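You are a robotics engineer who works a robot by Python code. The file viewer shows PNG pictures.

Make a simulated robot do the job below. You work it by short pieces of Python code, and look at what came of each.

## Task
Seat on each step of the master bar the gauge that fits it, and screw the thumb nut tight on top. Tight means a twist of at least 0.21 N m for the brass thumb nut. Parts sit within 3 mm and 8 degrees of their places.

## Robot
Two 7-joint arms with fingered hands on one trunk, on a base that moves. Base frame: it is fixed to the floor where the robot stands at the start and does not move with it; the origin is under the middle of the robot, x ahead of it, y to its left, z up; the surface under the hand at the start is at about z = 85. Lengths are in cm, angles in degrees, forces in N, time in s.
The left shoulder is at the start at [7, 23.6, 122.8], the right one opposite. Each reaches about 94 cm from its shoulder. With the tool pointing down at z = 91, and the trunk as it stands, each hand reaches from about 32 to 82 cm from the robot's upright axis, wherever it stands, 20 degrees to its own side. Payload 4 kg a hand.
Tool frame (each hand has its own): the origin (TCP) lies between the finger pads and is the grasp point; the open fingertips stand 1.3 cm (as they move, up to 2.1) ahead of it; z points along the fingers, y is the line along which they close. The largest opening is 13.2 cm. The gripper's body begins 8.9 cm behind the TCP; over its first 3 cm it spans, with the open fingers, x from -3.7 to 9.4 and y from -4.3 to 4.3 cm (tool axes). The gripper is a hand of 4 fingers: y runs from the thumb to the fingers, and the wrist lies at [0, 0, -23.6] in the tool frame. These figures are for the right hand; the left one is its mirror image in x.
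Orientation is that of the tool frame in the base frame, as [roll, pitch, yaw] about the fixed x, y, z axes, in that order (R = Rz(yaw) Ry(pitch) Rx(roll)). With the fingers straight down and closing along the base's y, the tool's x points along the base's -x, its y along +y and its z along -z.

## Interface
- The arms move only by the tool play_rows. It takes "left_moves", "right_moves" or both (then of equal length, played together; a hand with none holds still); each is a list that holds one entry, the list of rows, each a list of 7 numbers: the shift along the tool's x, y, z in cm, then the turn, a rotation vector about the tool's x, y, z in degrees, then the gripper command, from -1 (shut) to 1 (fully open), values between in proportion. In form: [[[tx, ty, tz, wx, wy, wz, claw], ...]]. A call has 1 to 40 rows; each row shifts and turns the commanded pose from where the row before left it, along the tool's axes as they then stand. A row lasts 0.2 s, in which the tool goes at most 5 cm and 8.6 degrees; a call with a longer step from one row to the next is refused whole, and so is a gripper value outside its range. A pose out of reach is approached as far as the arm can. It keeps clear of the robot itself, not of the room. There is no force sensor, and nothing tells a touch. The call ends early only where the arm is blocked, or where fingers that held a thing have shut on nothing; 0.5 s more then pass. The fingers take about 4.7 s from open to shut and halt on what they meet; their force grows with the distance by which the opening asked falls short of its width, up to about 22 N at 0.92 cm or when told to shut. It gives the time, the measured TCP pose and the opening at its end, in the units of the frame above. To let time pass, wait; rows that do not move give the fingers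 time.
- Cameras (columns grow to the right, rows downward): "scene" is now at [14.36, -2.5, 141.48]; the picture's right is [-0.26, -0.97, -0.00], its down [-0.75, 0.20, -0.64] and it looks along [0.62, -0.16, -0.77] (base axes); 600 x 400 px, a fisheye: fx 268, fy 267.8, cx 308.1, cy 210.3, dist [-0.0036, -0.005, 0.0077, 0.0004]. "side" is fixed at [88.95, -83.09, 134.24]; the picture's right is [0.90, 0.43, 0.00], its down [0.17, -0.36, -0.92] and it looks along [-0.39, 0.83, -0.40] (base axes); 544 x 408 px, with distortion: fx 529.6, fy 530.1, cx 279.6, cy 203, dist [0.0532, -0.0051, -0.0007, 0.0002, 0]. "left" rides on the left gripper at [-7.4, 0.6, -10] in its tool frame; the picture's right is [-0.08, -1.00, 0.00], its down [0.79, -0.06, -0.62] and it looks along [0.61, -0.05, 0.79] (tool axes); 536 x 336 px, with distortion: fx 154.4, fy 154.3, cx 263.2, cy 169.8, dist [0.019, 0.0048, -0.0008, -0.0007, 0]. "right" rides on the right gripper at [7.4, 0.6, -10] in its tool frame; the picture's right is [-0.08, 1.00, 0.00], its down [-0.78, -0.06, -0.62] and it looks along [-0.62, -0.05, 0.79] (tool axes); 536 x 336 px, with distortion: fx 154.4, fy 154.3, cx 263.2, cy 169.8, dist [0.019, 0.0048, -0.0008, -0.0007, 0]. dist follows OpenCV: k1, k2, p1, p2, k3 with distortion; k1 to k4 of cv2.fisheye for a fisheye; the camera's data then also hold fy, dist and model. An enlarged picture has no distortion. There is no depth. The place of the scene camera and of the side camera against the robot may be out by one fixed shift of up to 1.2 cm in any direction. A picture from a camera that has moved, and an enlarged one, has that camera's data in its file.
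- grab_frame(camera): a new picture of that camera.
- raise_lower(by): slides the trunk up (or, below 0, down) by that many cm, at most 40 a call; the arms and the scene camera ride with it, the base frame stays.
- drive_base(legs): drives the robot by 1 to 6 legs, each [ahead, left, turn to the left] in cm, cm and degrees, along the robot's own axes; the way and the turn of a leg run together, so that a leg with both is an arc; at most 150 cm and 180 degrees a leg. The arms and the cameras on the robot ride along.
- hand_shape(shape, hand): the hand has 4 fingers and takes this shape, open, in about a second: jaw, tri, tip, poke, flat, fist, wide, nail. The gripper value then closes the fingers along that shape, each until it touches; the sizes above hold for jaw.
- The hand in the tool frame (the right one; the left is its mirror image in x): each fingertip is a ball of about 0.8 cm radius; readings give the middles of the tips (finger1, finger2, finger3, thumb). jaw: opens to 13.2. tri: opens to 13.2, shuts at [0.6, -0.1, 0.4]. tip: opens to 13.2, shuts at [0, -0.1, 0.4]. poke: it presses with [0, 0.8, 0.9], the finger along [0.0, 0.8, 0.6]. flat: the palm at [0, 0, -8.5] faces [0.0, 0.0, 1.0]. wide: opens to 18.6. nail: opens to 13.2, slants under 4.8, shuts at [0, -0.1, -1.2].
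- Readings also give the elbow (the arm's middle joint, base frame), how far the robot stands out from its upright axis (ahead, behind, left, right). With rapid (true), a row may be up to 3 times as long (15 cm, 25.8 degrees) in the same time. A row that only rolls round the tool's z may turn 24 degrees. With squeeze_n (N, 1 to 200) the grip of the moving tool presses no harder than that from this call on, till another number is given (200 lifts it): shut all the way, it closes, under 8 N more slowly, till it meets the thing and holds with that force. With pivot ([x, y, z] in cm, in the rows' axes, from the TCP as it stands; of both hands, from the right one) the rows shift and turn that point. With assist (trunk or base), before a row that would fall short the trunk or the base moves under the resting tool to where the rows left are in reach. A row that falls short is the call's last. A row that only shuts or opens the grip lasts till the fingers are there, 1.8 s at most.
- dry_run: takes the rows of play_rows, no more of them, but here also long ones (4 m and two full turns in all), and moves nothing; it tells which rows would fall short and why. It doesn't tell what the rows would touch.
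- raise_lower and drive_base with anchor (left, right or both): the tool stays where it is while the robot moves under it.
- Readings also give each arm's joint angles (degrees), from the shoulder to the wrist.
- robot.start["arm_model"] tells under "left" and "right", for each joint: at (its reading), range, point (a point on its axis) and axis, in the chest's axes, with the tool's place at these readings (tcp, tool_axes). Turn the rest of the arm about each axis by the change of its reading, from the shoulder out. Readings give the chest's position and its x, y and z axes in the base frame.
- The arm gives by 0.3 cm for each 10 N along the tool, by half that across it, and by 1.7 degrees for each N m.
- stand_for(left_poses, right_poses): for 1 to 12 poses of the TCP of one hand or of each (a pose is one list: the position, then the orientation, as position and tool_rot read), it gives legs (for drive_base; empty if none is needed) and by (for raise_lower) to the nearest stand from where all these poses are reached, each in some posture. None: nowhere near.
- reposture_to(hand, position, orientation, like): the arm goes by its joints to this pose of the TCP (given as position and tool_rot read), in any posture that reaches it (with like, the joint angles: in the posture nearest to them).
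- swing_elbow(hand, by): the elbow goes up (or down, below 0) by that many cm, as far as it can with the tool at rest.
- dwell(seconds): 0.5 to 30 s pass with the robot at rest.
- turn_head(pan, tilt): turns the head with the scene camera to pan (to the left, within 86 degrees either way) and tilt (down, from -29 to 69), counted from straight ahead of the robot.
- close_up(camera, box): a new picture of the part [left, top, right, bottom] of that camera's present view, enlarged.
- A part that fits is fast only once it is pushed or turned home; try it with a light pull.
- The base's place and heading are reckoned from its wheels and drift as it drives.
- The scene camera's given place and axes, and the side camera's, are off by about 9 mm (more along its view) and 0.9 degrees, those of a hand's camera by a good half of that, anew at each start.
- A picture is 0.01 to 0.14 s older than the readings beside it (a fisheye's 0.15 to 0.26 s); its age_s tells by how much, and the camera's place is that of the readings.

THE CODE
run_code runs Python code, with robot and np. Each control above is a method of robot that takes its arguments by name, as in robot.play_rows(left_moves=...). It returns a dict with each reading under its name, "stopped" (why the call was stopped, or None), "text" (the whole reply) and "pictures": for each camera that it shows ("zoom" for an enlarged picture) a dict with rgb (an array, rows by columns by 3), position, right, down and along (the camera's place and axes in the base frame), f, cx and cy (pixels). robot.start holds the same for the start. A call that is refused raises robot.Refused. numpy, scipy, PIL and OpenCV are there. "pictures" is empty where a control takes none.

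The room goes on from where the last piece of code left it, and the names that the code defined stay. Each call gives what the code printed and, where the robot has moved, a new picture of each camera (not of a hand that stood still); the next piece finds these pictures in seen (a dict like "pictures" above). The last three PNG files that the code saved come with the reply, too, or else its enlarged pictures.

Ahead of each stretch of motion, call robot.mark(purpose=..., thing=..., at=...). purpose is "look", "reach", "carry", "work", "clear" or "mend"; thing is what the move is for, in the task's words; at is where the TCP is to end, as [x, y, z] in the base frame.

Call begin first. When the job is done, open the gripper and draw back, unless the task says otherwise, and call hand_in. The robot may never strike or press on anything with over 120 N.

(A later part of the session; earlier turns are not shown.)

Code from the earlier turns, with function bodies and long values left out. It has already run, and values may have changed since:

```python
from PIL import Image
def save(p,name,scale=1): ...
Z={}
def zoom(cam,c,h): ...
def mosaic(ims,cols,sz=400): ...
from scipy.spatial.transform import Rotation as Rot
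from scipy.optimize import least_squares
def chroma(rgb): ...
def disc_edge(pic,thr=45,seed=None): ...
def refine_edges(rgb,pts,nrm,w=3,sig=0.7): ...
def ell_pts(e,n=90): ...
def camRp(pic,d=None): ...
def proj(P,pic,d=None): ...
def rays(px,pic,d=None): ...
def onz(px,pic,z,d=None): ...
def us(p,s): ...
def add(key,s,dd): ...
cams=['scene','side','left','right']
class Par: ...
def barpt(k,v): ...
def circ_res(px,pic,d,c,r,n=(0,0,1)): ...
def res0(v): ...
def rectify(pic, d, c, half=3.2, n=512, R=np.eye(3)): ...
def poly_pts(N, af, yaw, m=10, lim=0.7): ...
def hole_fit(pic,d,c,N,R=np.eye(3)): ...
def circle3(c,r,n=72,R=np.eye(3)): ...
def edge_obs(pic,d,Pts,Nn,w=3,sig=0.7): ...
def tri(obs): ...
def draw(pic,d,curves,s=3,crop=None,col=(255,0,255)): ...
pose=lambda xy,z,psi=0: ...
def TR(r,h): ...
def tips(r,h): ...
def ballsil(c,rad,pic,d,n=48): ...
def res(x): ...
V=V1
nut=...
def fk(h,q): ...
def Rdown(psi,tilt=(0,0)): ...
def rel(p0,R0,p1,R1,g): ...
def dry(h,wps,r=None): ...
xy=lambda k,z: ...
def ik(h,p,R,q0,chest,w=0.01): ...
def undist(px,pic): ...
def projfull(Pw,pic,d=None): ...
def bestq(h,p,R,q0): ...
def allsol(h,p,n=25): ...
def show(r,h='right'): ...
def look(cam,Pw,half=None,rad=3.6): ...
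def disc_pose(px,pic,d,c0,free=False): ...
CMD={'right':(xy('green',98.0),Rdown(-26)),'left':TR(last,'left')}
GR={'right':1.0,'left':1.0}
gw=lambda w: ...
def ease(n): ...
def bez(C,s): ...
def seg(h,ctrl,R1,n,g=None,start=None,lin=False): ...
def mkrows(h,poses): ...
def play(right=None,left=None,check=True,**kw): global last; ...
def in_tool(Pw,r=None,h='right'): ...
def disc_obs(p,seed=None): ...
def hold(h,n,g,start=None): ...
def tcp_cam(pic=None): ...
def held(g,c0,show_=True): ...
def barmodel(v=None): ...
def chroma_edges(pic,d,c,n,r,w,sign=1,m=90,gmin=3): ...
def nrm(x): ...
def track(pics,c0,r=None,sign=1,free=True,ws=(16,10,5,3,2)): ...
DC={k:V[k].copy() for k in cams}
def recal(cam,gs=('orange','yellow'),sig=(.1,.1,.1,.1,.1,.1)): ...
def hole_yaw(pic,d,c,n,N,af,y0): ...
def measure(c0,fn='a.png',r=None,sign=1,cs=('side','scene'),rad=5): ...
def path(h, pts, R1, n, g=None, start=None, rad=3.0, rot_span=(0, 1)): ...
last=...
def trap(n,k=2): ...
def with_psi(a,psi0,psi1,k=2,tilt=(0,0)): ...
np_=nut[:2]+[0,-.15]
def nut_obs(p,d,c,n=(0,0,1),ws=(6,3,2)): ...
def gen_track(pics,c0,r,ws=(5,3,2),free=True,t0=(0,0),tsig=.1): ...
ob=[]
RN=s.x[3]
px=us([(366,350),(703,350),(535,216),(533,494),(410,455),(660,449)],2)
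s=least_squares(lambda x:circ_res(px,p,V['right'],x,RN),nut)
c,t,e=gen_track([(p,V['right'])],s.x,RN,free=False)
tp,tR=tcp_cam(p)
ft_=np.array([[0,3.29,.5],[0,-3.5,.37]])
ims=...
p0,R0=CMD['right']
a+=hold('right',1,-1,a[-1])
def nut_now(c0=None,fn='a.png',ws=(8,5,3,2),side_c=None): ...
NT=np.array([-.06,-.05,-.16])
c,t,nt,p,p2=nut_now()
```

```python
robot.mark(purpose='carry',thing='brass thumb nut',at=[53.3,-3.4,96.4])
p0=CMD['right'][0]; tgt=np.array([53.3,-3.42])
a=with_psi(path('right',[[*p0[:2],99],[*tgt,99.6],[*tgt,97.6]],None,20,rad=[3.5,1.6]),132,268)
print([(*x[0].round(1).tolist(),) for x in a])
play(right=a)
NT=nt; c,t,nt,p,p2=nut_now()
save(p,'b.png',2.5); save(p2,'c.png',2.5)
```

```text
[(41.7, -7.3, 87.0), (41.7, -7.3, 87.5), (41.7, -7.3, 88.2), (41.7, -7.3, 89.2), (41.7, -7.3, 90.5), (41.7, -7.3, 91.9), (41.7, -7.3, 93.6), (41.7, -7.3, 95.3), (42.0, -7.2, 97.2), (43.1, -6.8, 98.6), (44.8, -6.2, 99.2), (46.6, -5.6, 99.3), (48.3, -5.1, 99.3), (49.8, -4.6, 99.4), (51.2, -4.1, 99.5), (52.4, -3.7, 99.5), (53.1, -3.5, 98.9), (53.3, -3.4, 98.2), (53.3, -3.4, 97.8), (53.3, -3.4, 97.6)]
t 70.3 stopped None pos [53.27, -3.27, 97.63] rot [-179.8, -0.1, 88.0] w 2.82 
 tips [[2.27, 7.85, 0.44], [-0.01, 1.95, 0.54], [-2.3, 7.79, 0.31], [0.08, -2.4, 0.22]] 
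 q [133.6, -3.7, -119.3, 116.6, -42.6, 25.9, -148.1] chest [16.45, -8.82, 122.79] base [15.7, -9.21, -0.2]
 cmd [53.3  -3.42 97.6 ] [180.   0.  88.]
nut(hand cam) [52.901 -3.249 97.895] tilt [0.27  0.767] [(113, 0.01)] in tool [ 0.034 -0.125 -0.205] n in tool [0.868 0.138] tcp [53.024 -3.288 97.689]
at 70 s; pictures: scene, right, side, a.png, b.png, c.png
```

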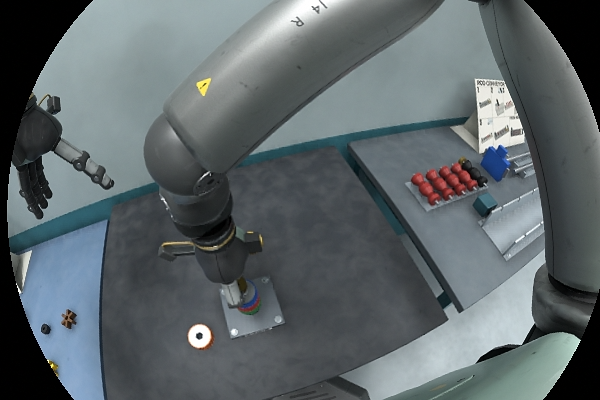

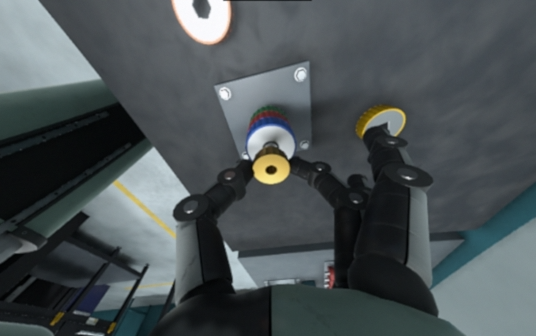

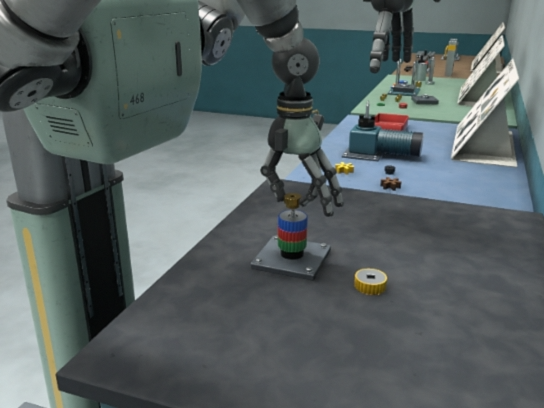

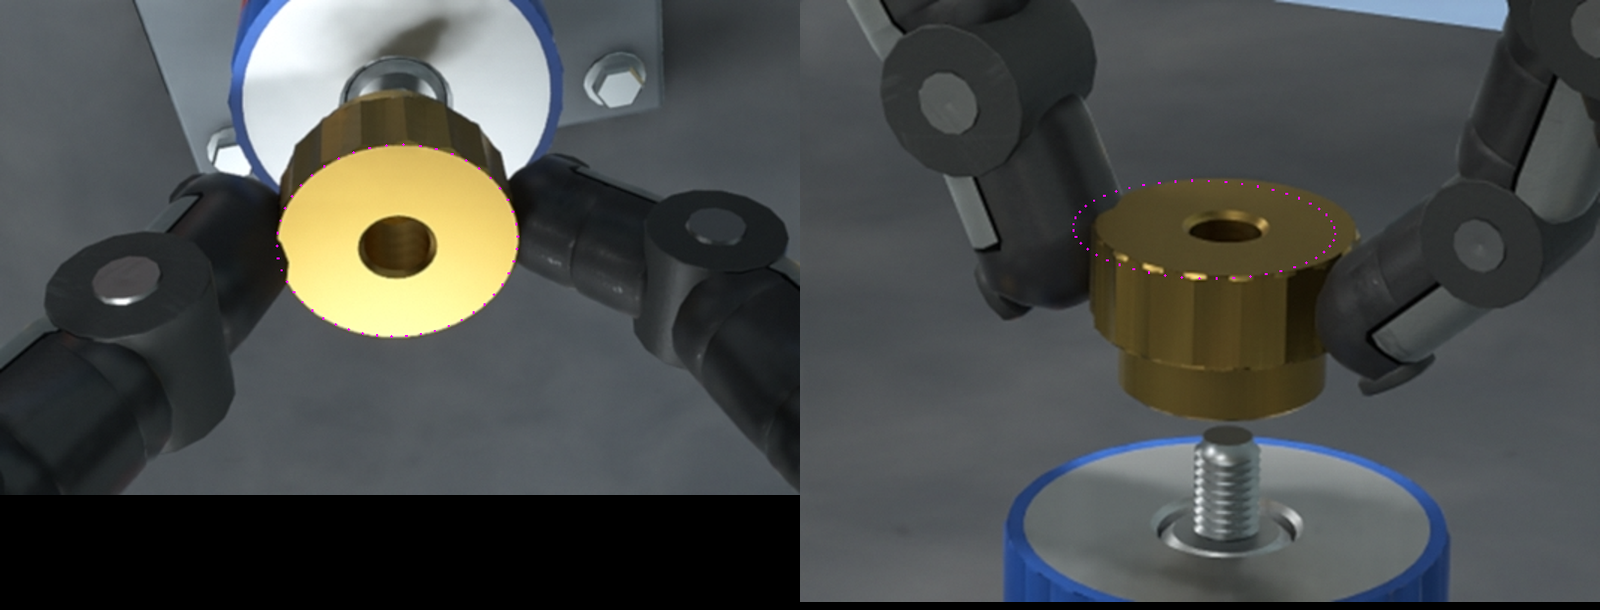

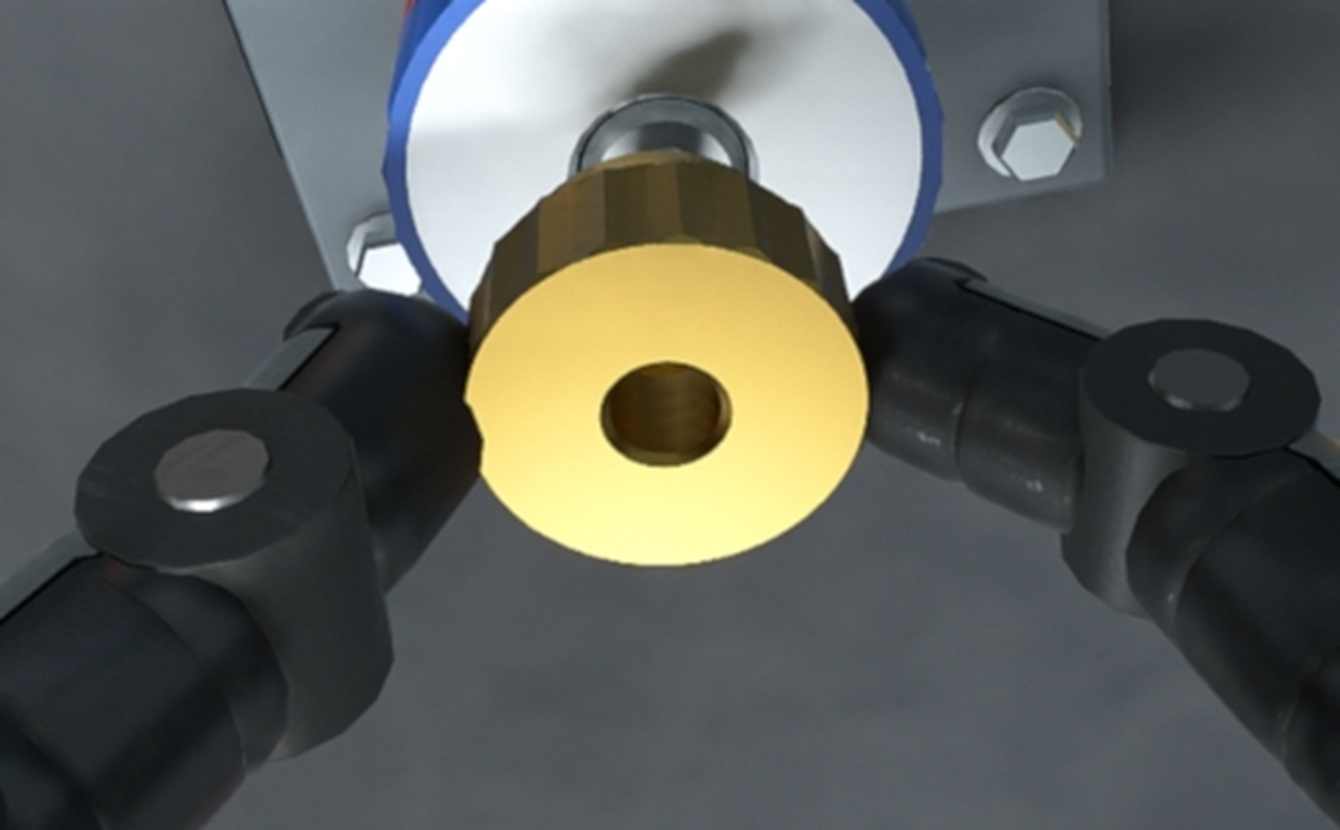

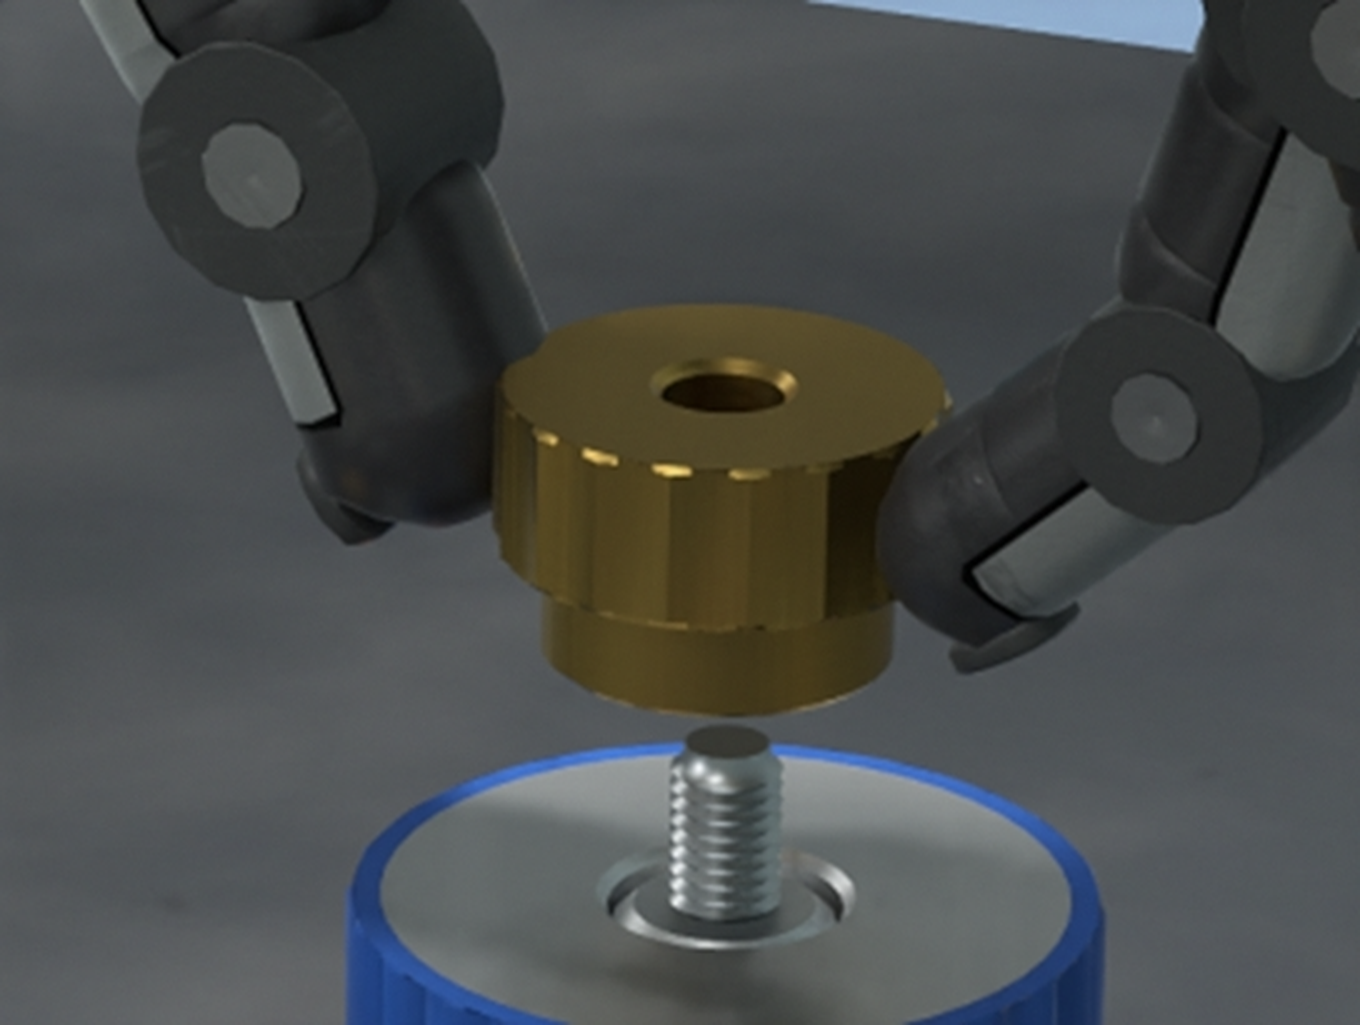

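```python
BLUE=np.array([53.221,-3.152,94.06]); OFF=np.array([.25,.05,0])
def state(fn='a.png',c0=None,ws=(8,5,3,2)):
    global OFF
    tp,tR=tcp_cam()
    p=look('right',np.r_[tp[:2],95.2],rad=3.6)
    best=min((track([(p,V['right'])],BLUE-o,free=False) for o in (OFF,np.r_[V['bar']-tp[:2],0])),key=lambda b:b[2][0][1]-b[2][0][0]*.02 if b[2] else 99)
    b,_,eb=best; OFF=BLUE-b
    pc=dict(p); pc['position']=p['position']+OFF; tp=tp+OFF
    if c0 is None: c0=tp+tR@NT
    c1,t1,e1=gen_track([(pc,V['right'])],c0,RN,ws=ws)
    p2=look('side',xy('bar',95.5),rad=3.5)
    c,t,e=gen_track([(pc,V['right']),(p2,DC['side'])],c1,RN,t0=np.radians(t1),ws=(4,3,2))
    n=nrm(np.radians(t)); Rn=Rot.align_vectors([n],[[0,0,1]])[0].as_matrix()
    print('OFF',OFF,eb,'true tcp-bar',tp[:2]-V['bar'],'z',tp[2].round(3),'tool tilt',np.degrees(-tR[:2,2]))
    print('nut hand',c1,t1,e1); print('nut both',c,t,e,'top-bar',c[:2]-V['bar'],'bottom-bar',(c-2*n)[:2]-V['bar'],'gap',round(c[2]-2-BLUE[2],3),'in tool',tR.T@(c-tp))
    mosaic([np.array(draw(pc,V['right'],[circle3(c,RN,48,Rn)[0],circle3(BLUE,V['r'],48)[0]],1.5)),np.array(draw(p2,DC['side'],[circle3(c,RN,48,Rn)[0]],1.5))],2,800).crop((0,0,1600,610)).save(fn)
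    return dict(c=c,t=t,tp=tp,tR=tR,p=pc,p2=p2)
NT=nt; S=state()
```

```text
OFF [ 0.209  0.236 -0.02 ] [(60, 0.01)] true tcp-bar [0.003 0.129] z 97.67 tool tilt [ 0.101 -0.096]
nut hand [53.11  -3.013 97.877] [0.28 0.72] [(113, 0.0)]
nut both [53.108 -3.012 97.879] [0.396 0.723] [(112, 0.02), (100, 0.58)] top-bar [-0.122  0.169] bottom-bar [-0.136  0.144] gap 1.819 in tool [ 0.035 -0.127 -0.21 ]
at 70 s; pictures: a.png
```

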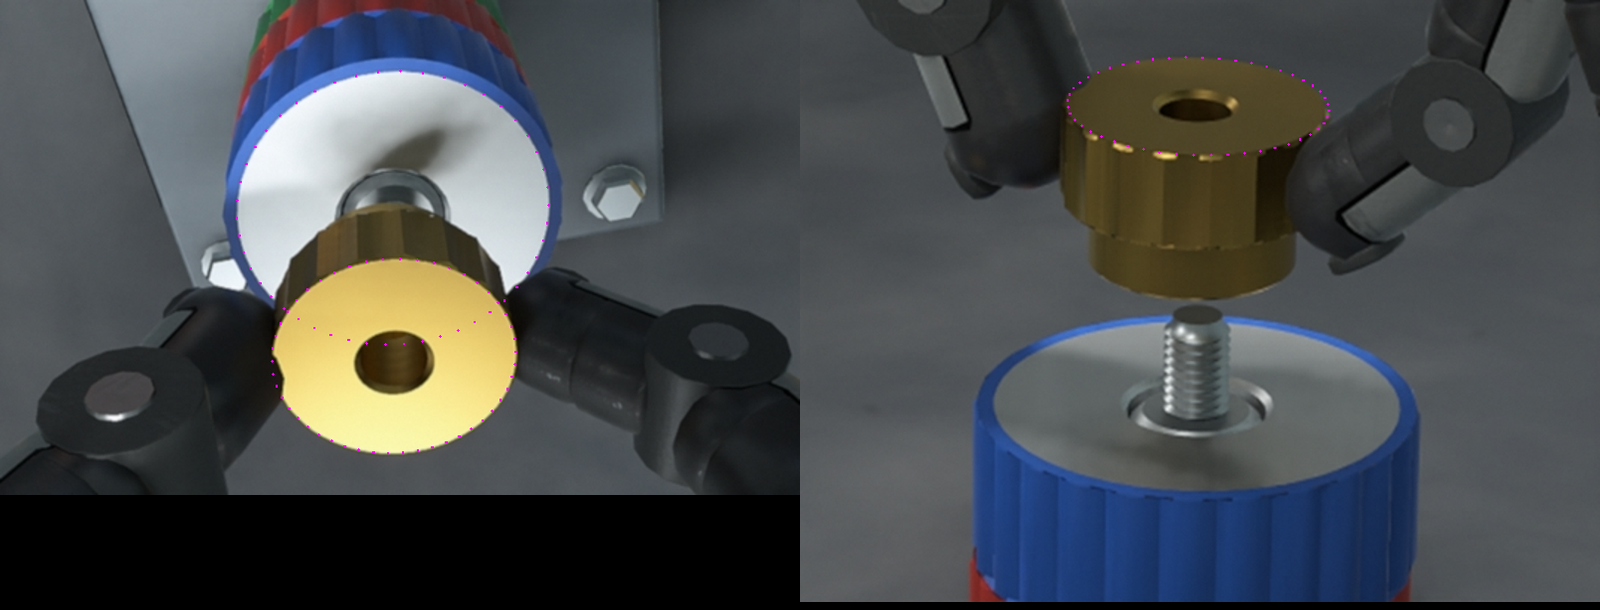

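```python
p0=CMD['right'][0]; d=np.array([.13,-.14,0])
a=seg('right',[p0+d+[0,0,-.3]],None,2,lin=True)
a+=seg('right',[p0+d+[0,0,-1.02]],None,4,start=a[-1],lin=True)
play(right=a); S=state()
```

```text
t 72.0 stopped None pos [53.32, -3.53, 96.73] rot [-179.8, 0.0, 87.8] w 2.82 
 tips [[2.27, 7.85, 0.44], [-0.01, 1.95, 0.54], [-2.3, 7.79, 0.31], [0.08, -2.4, 0.22]] 
 q [132.5, -4.0, -120.2, 116.6, -42.4, 24.6, -148.3] chest [16.46, -8.81, 122.8] base [15.7, -9.21, -0.2]
 cmd [53.43 -3.56 96.58] [180.   0.  88.]
OFF [ 0.165  0.258 -0.02 ] [(55, 0.03)] true tcp-bar [ 0.145 -0.083] z 96.67 tool tilt [ 0.136 -0.175]
nut hand [53.252 -3.221 96.884] [0.344 0.584] [(113, 0.01)]
nut both [53.25  -3.225 96.878] [0.236 0.833] [(113, 0.03), (107, 0.27)] top-bar [ 0.02  -0.045] bottom-bar [ 0.012 -0.074] gap 0.818 in tool [ 0.034 -0.127 -0.208]
at 72 s; pictures: scene, right, side, a.png
```

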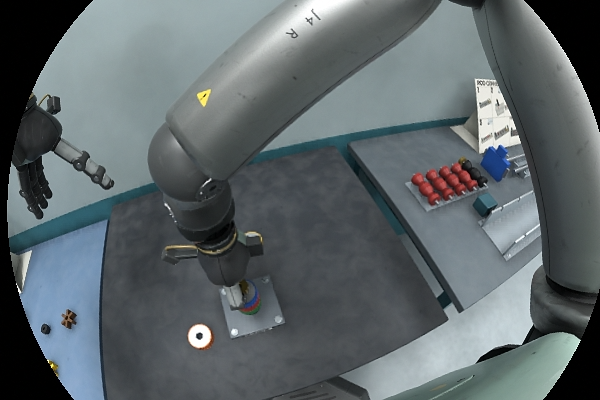

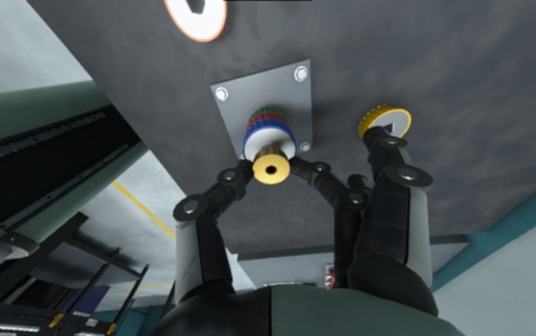

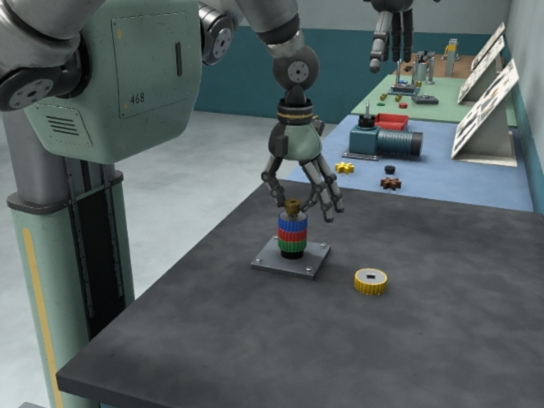

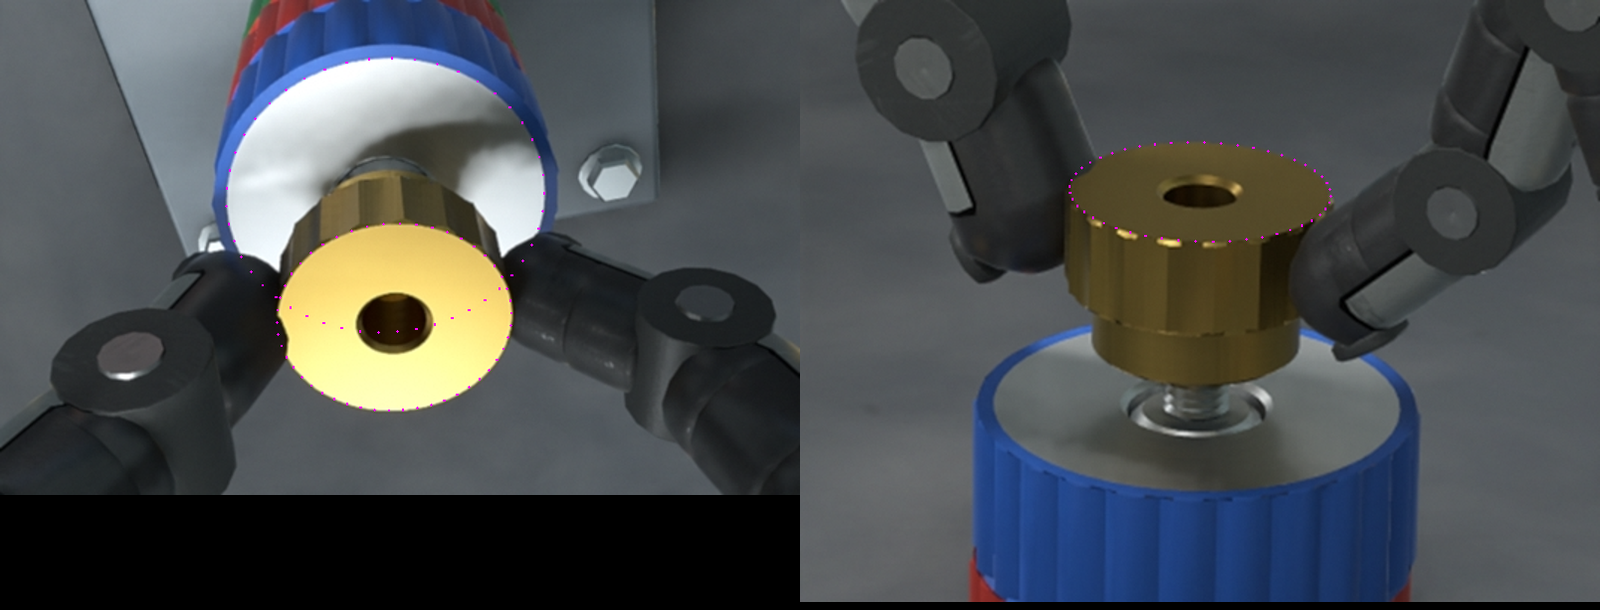

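```python
p0=CMD['right'][0]; d=np.array([-.015,.05,0])
play(right=seg('right',[p0+d+[0,0,-.1],p0+d+[0,0,-.55]],None,4,lin=True)); S=state()
```

```text
t 73.1 stopped None pos [53.2, -3.44, 96.32] rot [-179.9, 0.0, 87.8] w 2.82 
 tips [[2.27, 7.85, 0.44], [-0.01, 1.95, 0.54], [-2.3, 7.79, 0.31], [0.08, -2.4, 0.22]] 
 q [132.0, -4.3, -120.4, 116.5, -42.3, 24.0, -148.2] chest [16.44, -8.84, 122.81] base [15.7, -9.21, -0.2]
 cmd [53.415 -3.51  96.03 ] [180.   0.  88.]
OFF [ 0.119  0.286 -0.053] [(51, 0.01)] true tcp-bar [ 0.11  -0.022] z 96.281 tool tilt [ 0.021 -0.128]
nut hand [53.232 -3.188 96.573] [-0.025  0.008] [(115, 0.01)]
nut both [53.233 -3.202 96.554] [-0.017  0.154] [(115, 0.0), (111, 0.25)] top-bar [ 0.003 -0.021] bottom-bar [ 0.003 -0.026] gap 0.494 in tool [-0.003 -0.108 -0.274]
at 73 s; pictures: scene, right, side, a.png
```

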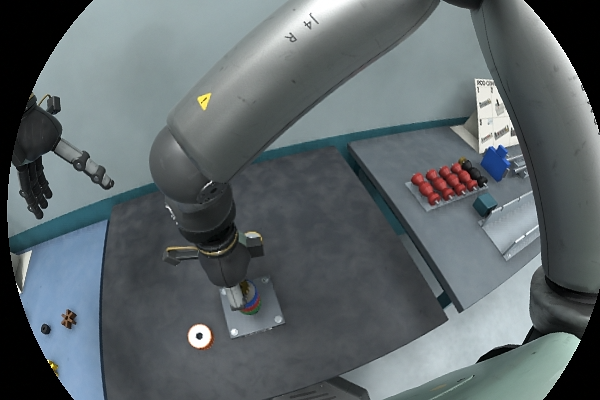

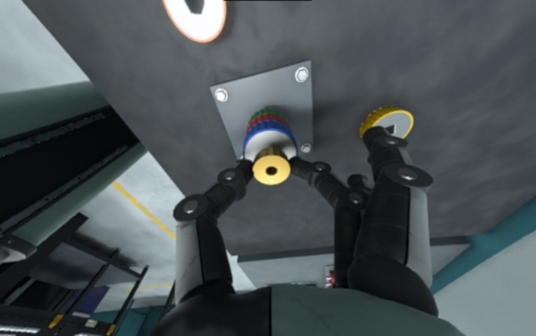

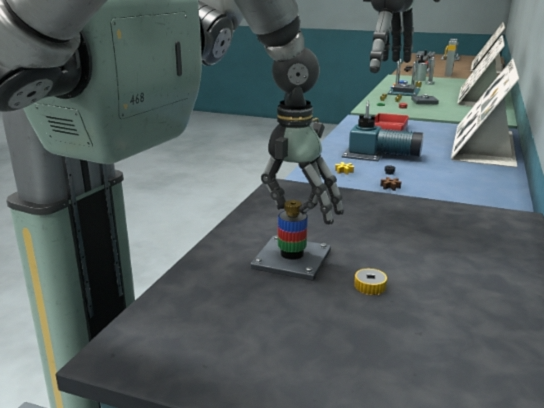

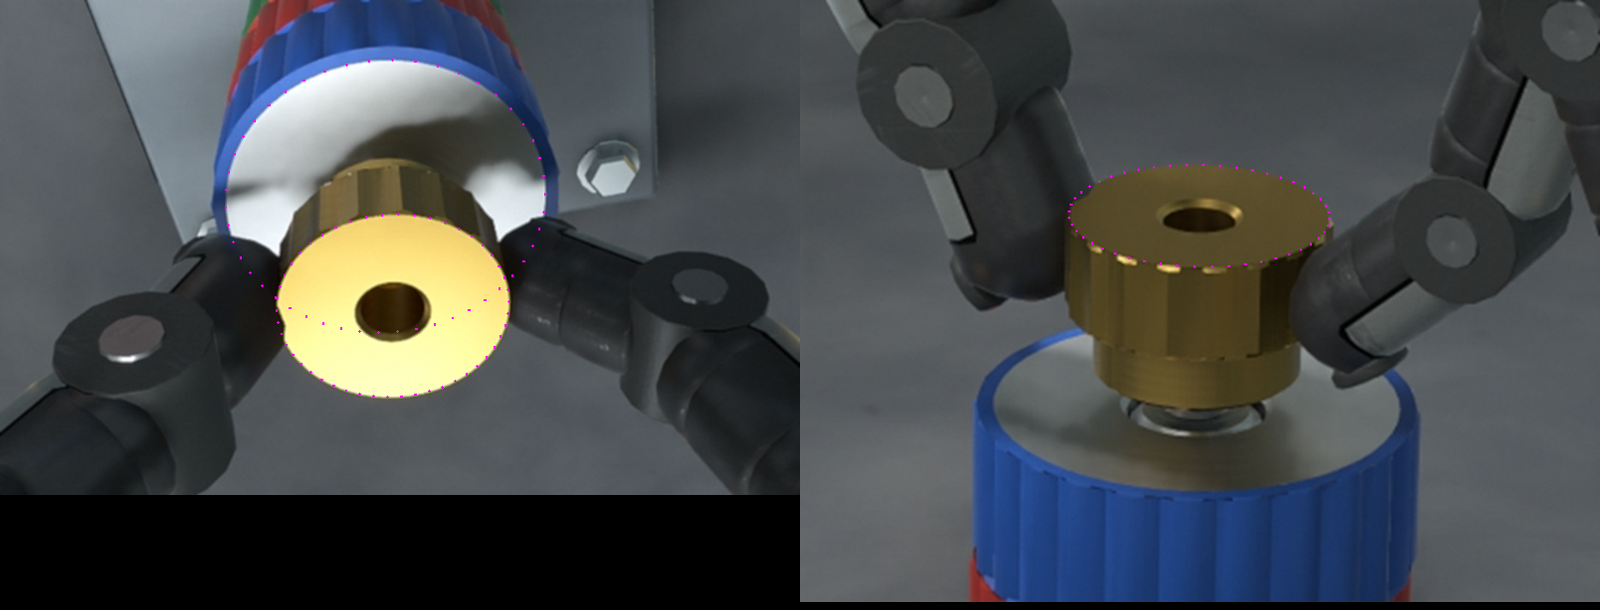

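```python
PIV=np.array([.03,-.11,0])
def roll_steps(tot,mx=22):
    n=int(np.ceil(abs(tot)/mx))+1; w=np.ones(n); w[0]=w[-1]=.5; return list(tot*w/w.sum())
def rawrows(rows,pivot=PIV,**kw):
    global last
    last=robot.play_rows(right_moves=[[list(map(float,r)) for r in rows]],pivot=[*map(float,pivot)],**kw)
    p,R=CMD['right']; q=p+R@pivot
    for r in rows: q=q+R@np.array(r[:3],float); R=R@Rot.from_rotvec(r[3:6],degrees=True).as_matrix()
    CMD['right']=(q-R@pivot,R); GR['right']=rows[-1][6]; show(last); print(' cmd',CMD['right'][0],Rot.from_matrix(R).as_euler('xyz',degrees=True))
    if last['stopped'] or 'short' in last['text']: print(last['text'])
rows=[[0,0,0,0,0,float(s),-1] for s in roll_steps(305,18)]
print(robot.dry_run(right_moves=[rows])['text'])
robot.mark(purpose='work',thing='brass thumb nut',at=[53.3,-3.4,95.8])
try:
    rawrows(rows); NT=np.array([0,-.11,-.25]); S=state()
except robot.Refused as e: print('refused',e)
```

```text
every row is in reach
right fingertips at the last pose, as now bent (base frame): [[56.2, 4.2, 95.7], [54.6, -1.8, 95.5], [59.9, 1.4, 95.8], [51.9, -5.3, 95.7]]
t 77.0 stopped None pos [53.2, -3.33, 96.21] rot [-180.0, 0.1, 142.8] w 2.78 
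 tips [[2.27, 7.85, 0.44], [-0.01, 1.95, 0.54], [-2.3, 7.79, 0.31], [0.08, -2.4, 0.22]] 
 q [112.9, 2.1, -102.6, 113.6, -70.2, 16.1, 148.9] chest [16.41, -8.93, 123.01] base [15.7, -9.21, -0.2]
 cmd [53.396 -3.406 96.03 ] [180.   0. 143.]
OFF [-0.117  0.165 -0.069] [(50, 0.02)] true tcp-bar [0.056 0.052] z 96.218 tool tilt [0.005 0.08 ]
nut hand [53.239 -3.198 96.453] [ 0.165 -0.043] [(114, 0.01)]
nut both [53.239 -3.201 96.449] [0.104 0.1  ] [(114, 0.06), (96, 0.24)] top-bar [ 0.009 -0.02 ] bottom-bar [ 0.005 -0.024] gap 0.389 in tool [-0.007 -0.087 -0.231]
at 77 s; pictures: scene, right, side, a.png
```

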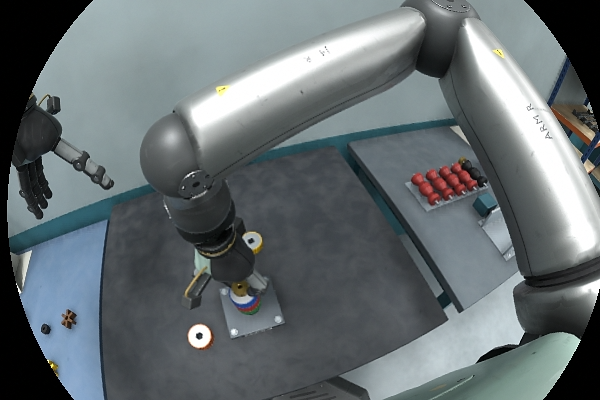

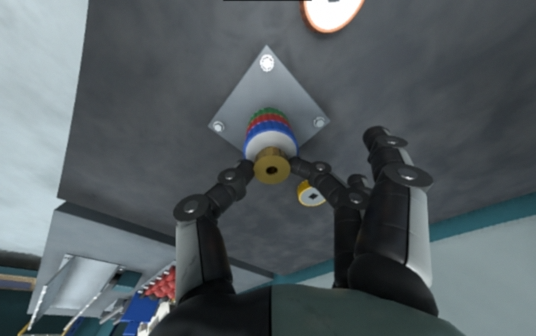

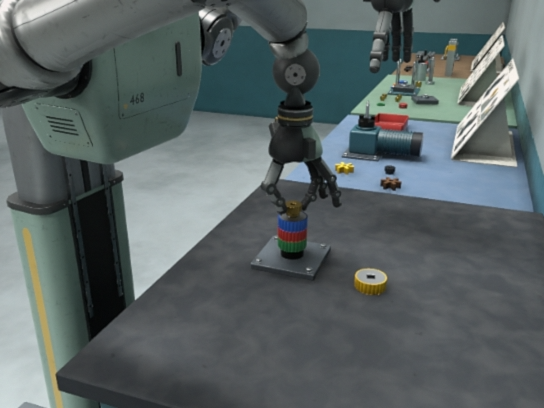

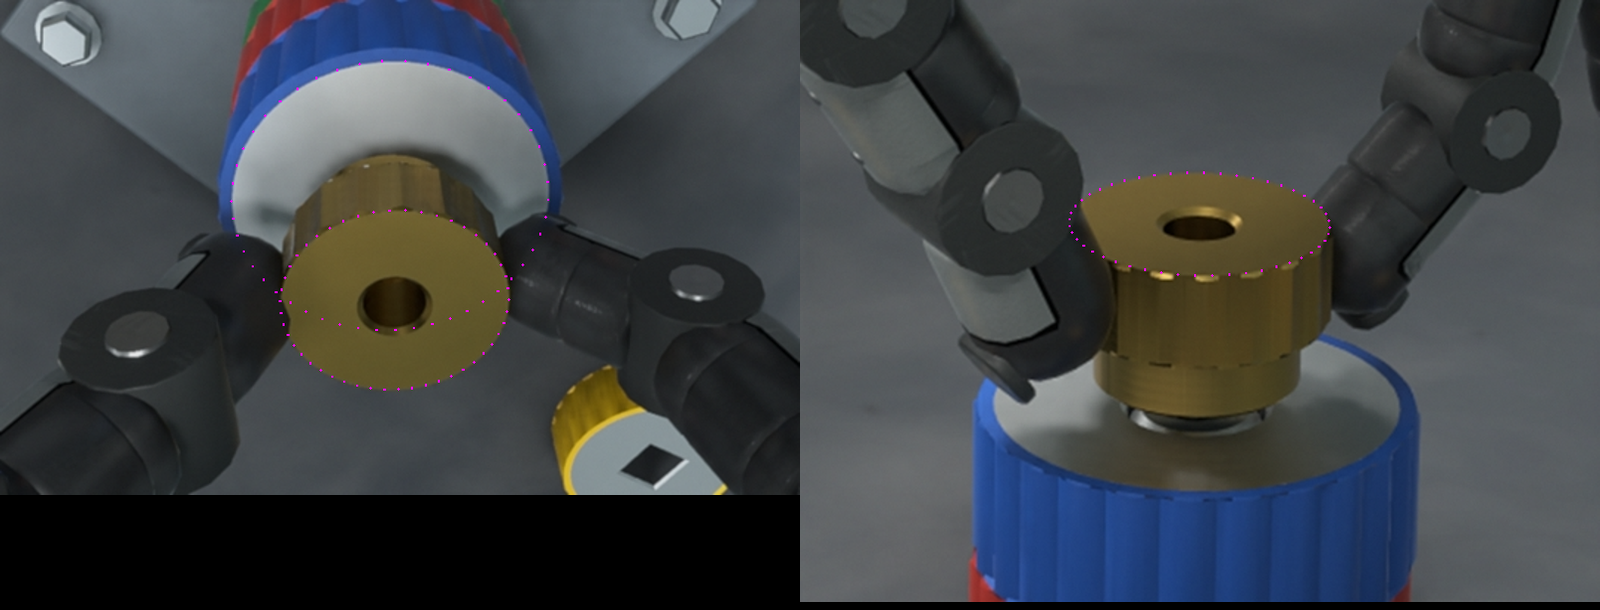

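```python
PIV=np.array([.02,-.10,0])
def roll_rows(tot,g,dz=0,mx=23):
    s=np.sign(tot); n=int(np.ceil((abs(tot)-16)/mx)); m=(abs(tot)-16)/n
    return [[0,0,0,0,0,8*s,g]]+[[0,0,0,0,0,m*s,g]]*n+[[0,0,dz,0,0,8*s,g]]
def regrip(back,dz,sq):
    go=gw(4.3)
    rawrows([[0,0,0,0,0,0,go]]+roll_rows(-back,go,dz)+[[0,0,0,0,0,0,-1]],squeeze_n=sq)
regrip(310,0,12); S=state('a.png')
assert 2.5<last['right_grip_width']<3.3 and abs(S['c'][2]-96.45)<.06 and np.abs(S['t']).max()<2
rawrows(roll_rows(310,-1,0,20)); S=state('b.png')
```

```text
t 82.9 stopped None pos [53.27, -3.51, 95.91] rot [-179.8, -0.1, 93.0] w 2.71 
 tips [[2.33, 9.4, -0.49], [-0.01, 1.95, 0.54], [-2.29, 9.2, -0.27], [0.08, -2.4, 0.22]] 
 q [138.6, -8.7, -126.8, 117.1, -30.7, 25.9, -149.6] chest [16.37, -8.89, 122.99] base [15.7, -9.21, -0.2]
 cmd [53.418 -3.5   96.03 ] [180.   0.  93.]
OFF [ 0.117  0.251 -0.04 ] [(49, 0.02)] true tcp-bar [ 0.09  -0.008] z 96.026 tool tilt [ 0.227 -0.123]
nut hand [53.233 -3.186 96.47 ] [ 0.097 -0.082] [(120, 0.01)]
nut both [53.233 -3.203 96.448] [0.002 0.127] [(120, 0.01), (115, 0.24)] top-bar [ 0.003 -0.022] bottom-bar [ 0.003 -0.026] gap 0.388 in tool [-0.009 -0.089 -0.422]
t 86.7 stopped None pos [53.33, -3.38, 96.01] rot [180.0, 0.1, 143.3] w 2.64 
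 tips [[2.25, 7.88, 0.39], [-0.01, 1.95, 0.54], [-2.25, 7.77, 0.43], [0.03, -2.21, 0.39]] 
 q [111.9, 2.2, -101.8, 113.5, -71.4, 15.5, 148.3] chest [16.48, -8.95, 122.78] base [15.7, -9.21, -0.2]
 cmd [53.396 -3.406 96.03 ] [180.   0. 143.]
OFF [0.041 0.225 0.038] [(48, 0.01)] true tcp-bar [0.057 0.044] z 95.997 tool tilt [-0.012  0.212]
nut hand [53.24  -3.193 96.348] [0.272 0.025] [(119, 0.01)]
nut both [53.242 -3.197 96.34 ] [0.162 0.113] [(119, 0.03), (95, 0.23)] top-bar [ 0.012 -0.016] bottom-bar [ 0.006 -0.02 ] gap 0.28 in tool [-0.001 -0.077 -0.342]
at 87 s; pictures: scene, side, a.png, b.png
```

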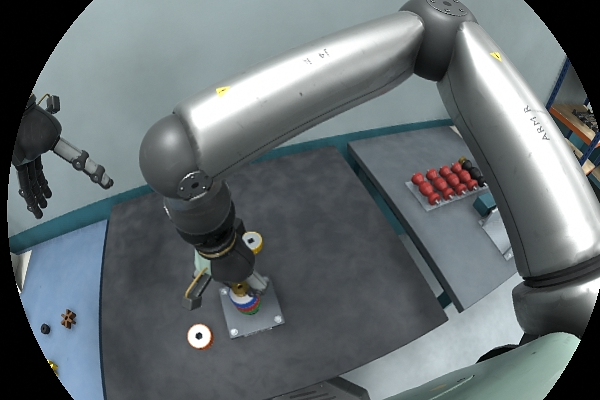

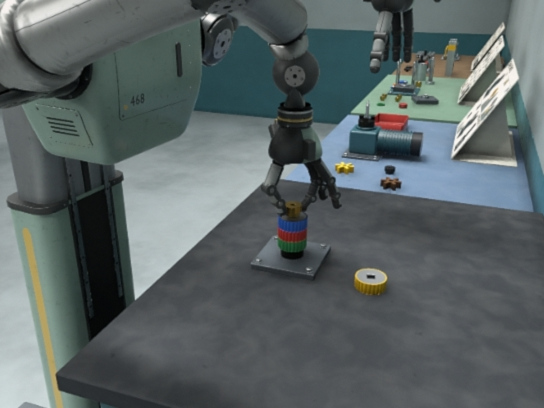

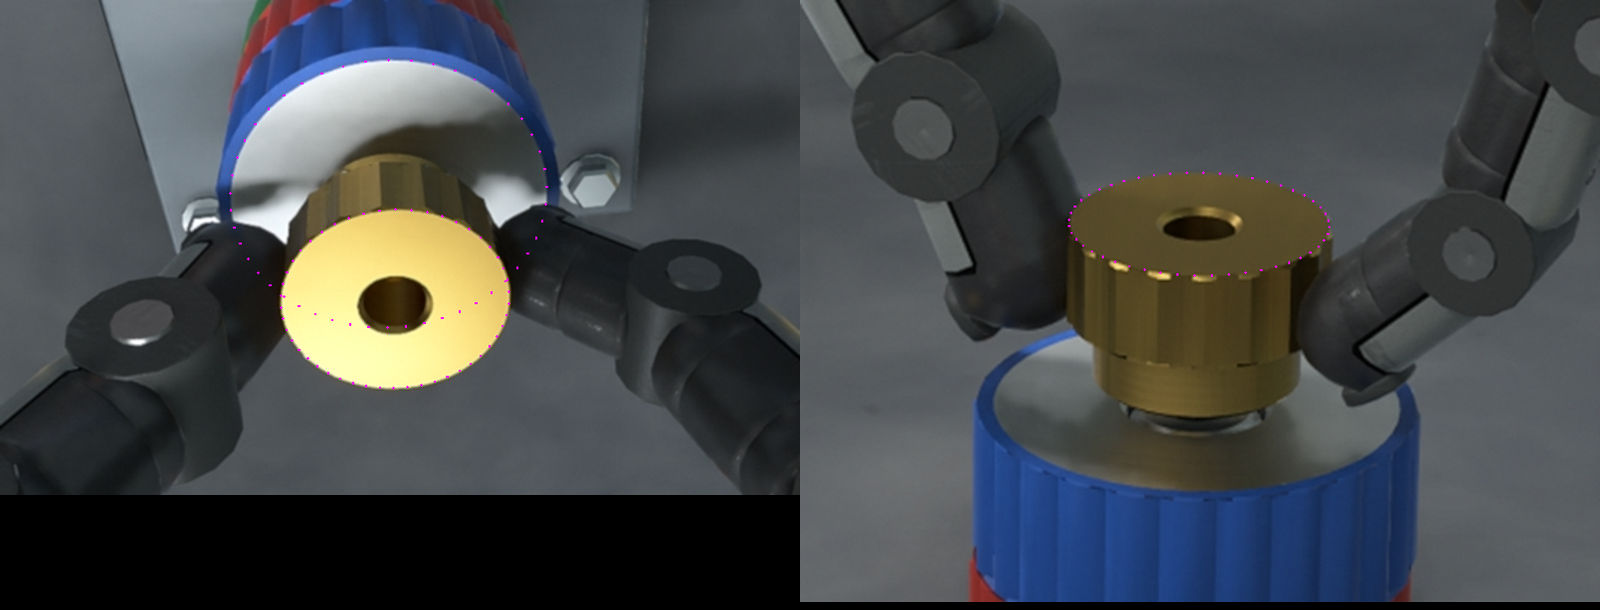

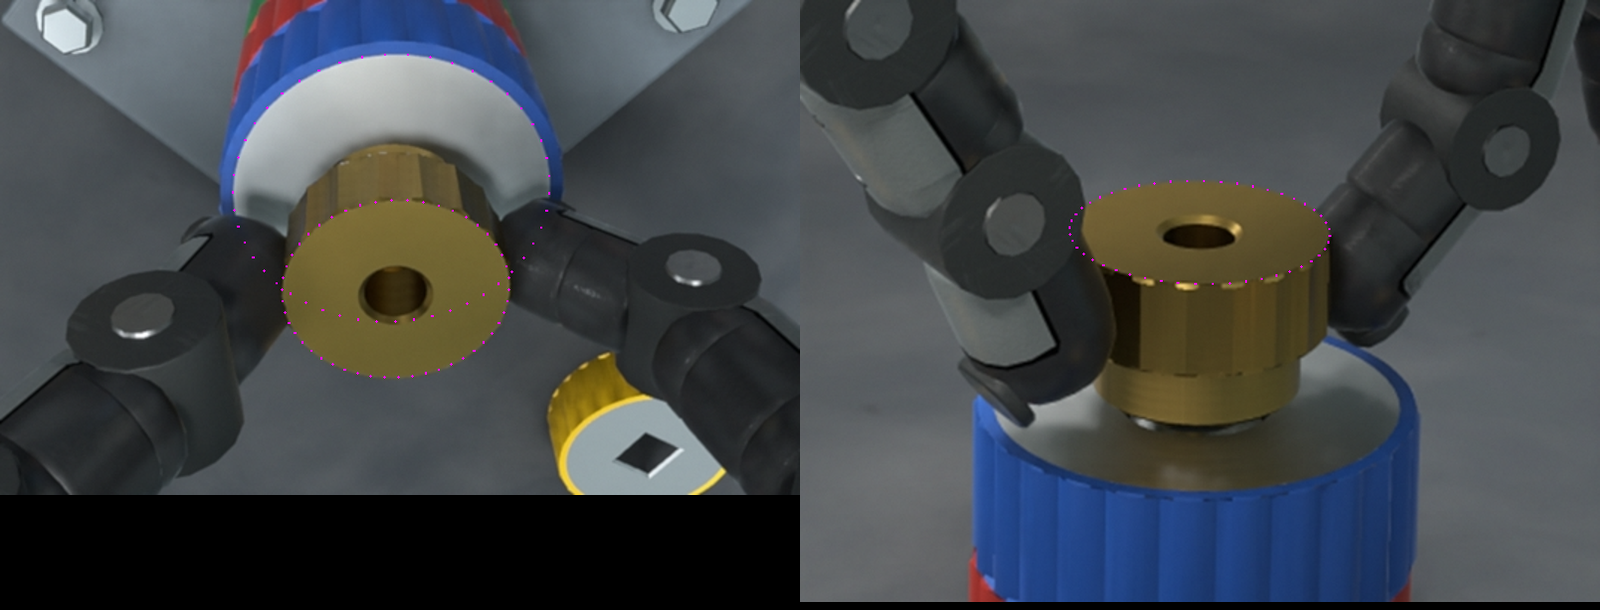

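```python
NT=np.array([0,-.085,-.33])
for i,dz in enumerate((0.03,0.11)):
    z0=S['c'][2]
    regrip(310,dz,12)
    assert 2.5<last['right_grip_width']<3.3
    rawrows(roll_rows(310,-1,0,20)); S=state('ab'[i]+'.png',c0=np.r_[S['c'][:2],z0-.107])
    assert abs(z0-S['c'][2]-.107)<.04
```

```text
t 92.8 stopped None pos [53.26, -3.35, 96.12] rot [-179.9, -0.3, 93.3] w 2.64 
 tips [[2.33, 9.36, -0.52], [-0.01, 1.95, 0.54], [-2.27, 9.16, -0.25], [0.05, -2.38, 0.41]] 
 q [139.5, -9.2, -127.7, 117.2, -29.1, 25.9, -149.3] chest [16.38, -8.87, 122.75] base [15.7, -9.21, -0.2]
 cmd [53.418 -3.5   96.   ] [180.   0.  93.]
t 96.6 stopped None pos [53.23, -3.35, 95.92] rot [-179.9, -0.2, 143.1] w 2.63 
 tips [[2.3, 7.73, 0.42], [-0.01, 1.95, 0.54], [-2.27, 7.78, 0.38], [-0.08, -2.3, 0.33]] 
 q [112.5, 2.1, -102.6, 113.4, -70.2, 16.1, 148.4] chest [16.42, -8.92, 122.74] base [15.7, -9.21, -0.2]
 cmd [53.396 -3.406 96.   ] [180.   0. 143.]
OFF [-0.021  0.226 -0.088] [(46, 0.02)] true tcp-bar [0.009 0.07 ] z 95.997 tool tilt [ 0.339 -0.023]
nut hand [53.236 -3.198 96.242] [ 0.265 -0.189] [(115, 0.01)]
nut both [53.239 -3.202 96.233] [0.095 0.034] [(115, 0.07), (99, 0.25)] top-bar [ 0.009 -0.022] bottom-bar [ 0.005 -0.023] gap 0.173 in tool [-0.053 -0.075 -0.236]
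t 102.7 stopped None pos [53.2, -3.43, 95.88] rot [179.9, 0.0, 93.2] w 2.75 
 tips [[2.36, 9.33, -0.41], [-0.01, 1.95, 0.54], [-2.34, 9.34, -0.51], [-0.01, -2.41, 0.34]] 
 q [140.2, -9.9, -128.2, 117.3, -28.0, 26.0, -148.8] chest [16.33, -8.84, 122.85] base [15.7, -9.21, -0.2]
 cmd [53.418 -3.5   95.89 ] [180.   0.  93.]
t 107.0 stopped None pos [53.3, -3.28, 95.84] rot [179.9, 0.0, 143.3] w 2.69 
 tips [[2.36, 8.62, 0.09], [-0.01, 1.95, 0.54], [-2.25, 7.82, 0.38], [-0.01, -2.41, 0.34]] 
 q [113.1, 2.0, -103.4, 113.8, -69.1, 15.9, 148.8] chest [16.4, -8.84, 122.83] base [15.7, -9.21, -0.2]
 cmd [53.396 -3.406 95.89 ] [180.   0. 143.]
OFF [-0.088  0.12  -0.162] [(44, 0.03)] true tcp-bar [0.029 0.097] z 95.871 tool tilt [-0.137 -0.002]
nut hand [53.234 -3.194 96.14 ] [ 0.07  -0.066] [(116, 0.13)]
nut both [53.239 -3.201 96.127] [0.002 0.114] [(116, 0.13), (104, 0.26)] top-bar [ 0.009 -0.02 ] bottom-bar [ 0.009 -0.024] gap 0.067 in tool [-0.054 -0.106 -0.255]
at 107 s; pictures: scene, side, a.png, b.png
```

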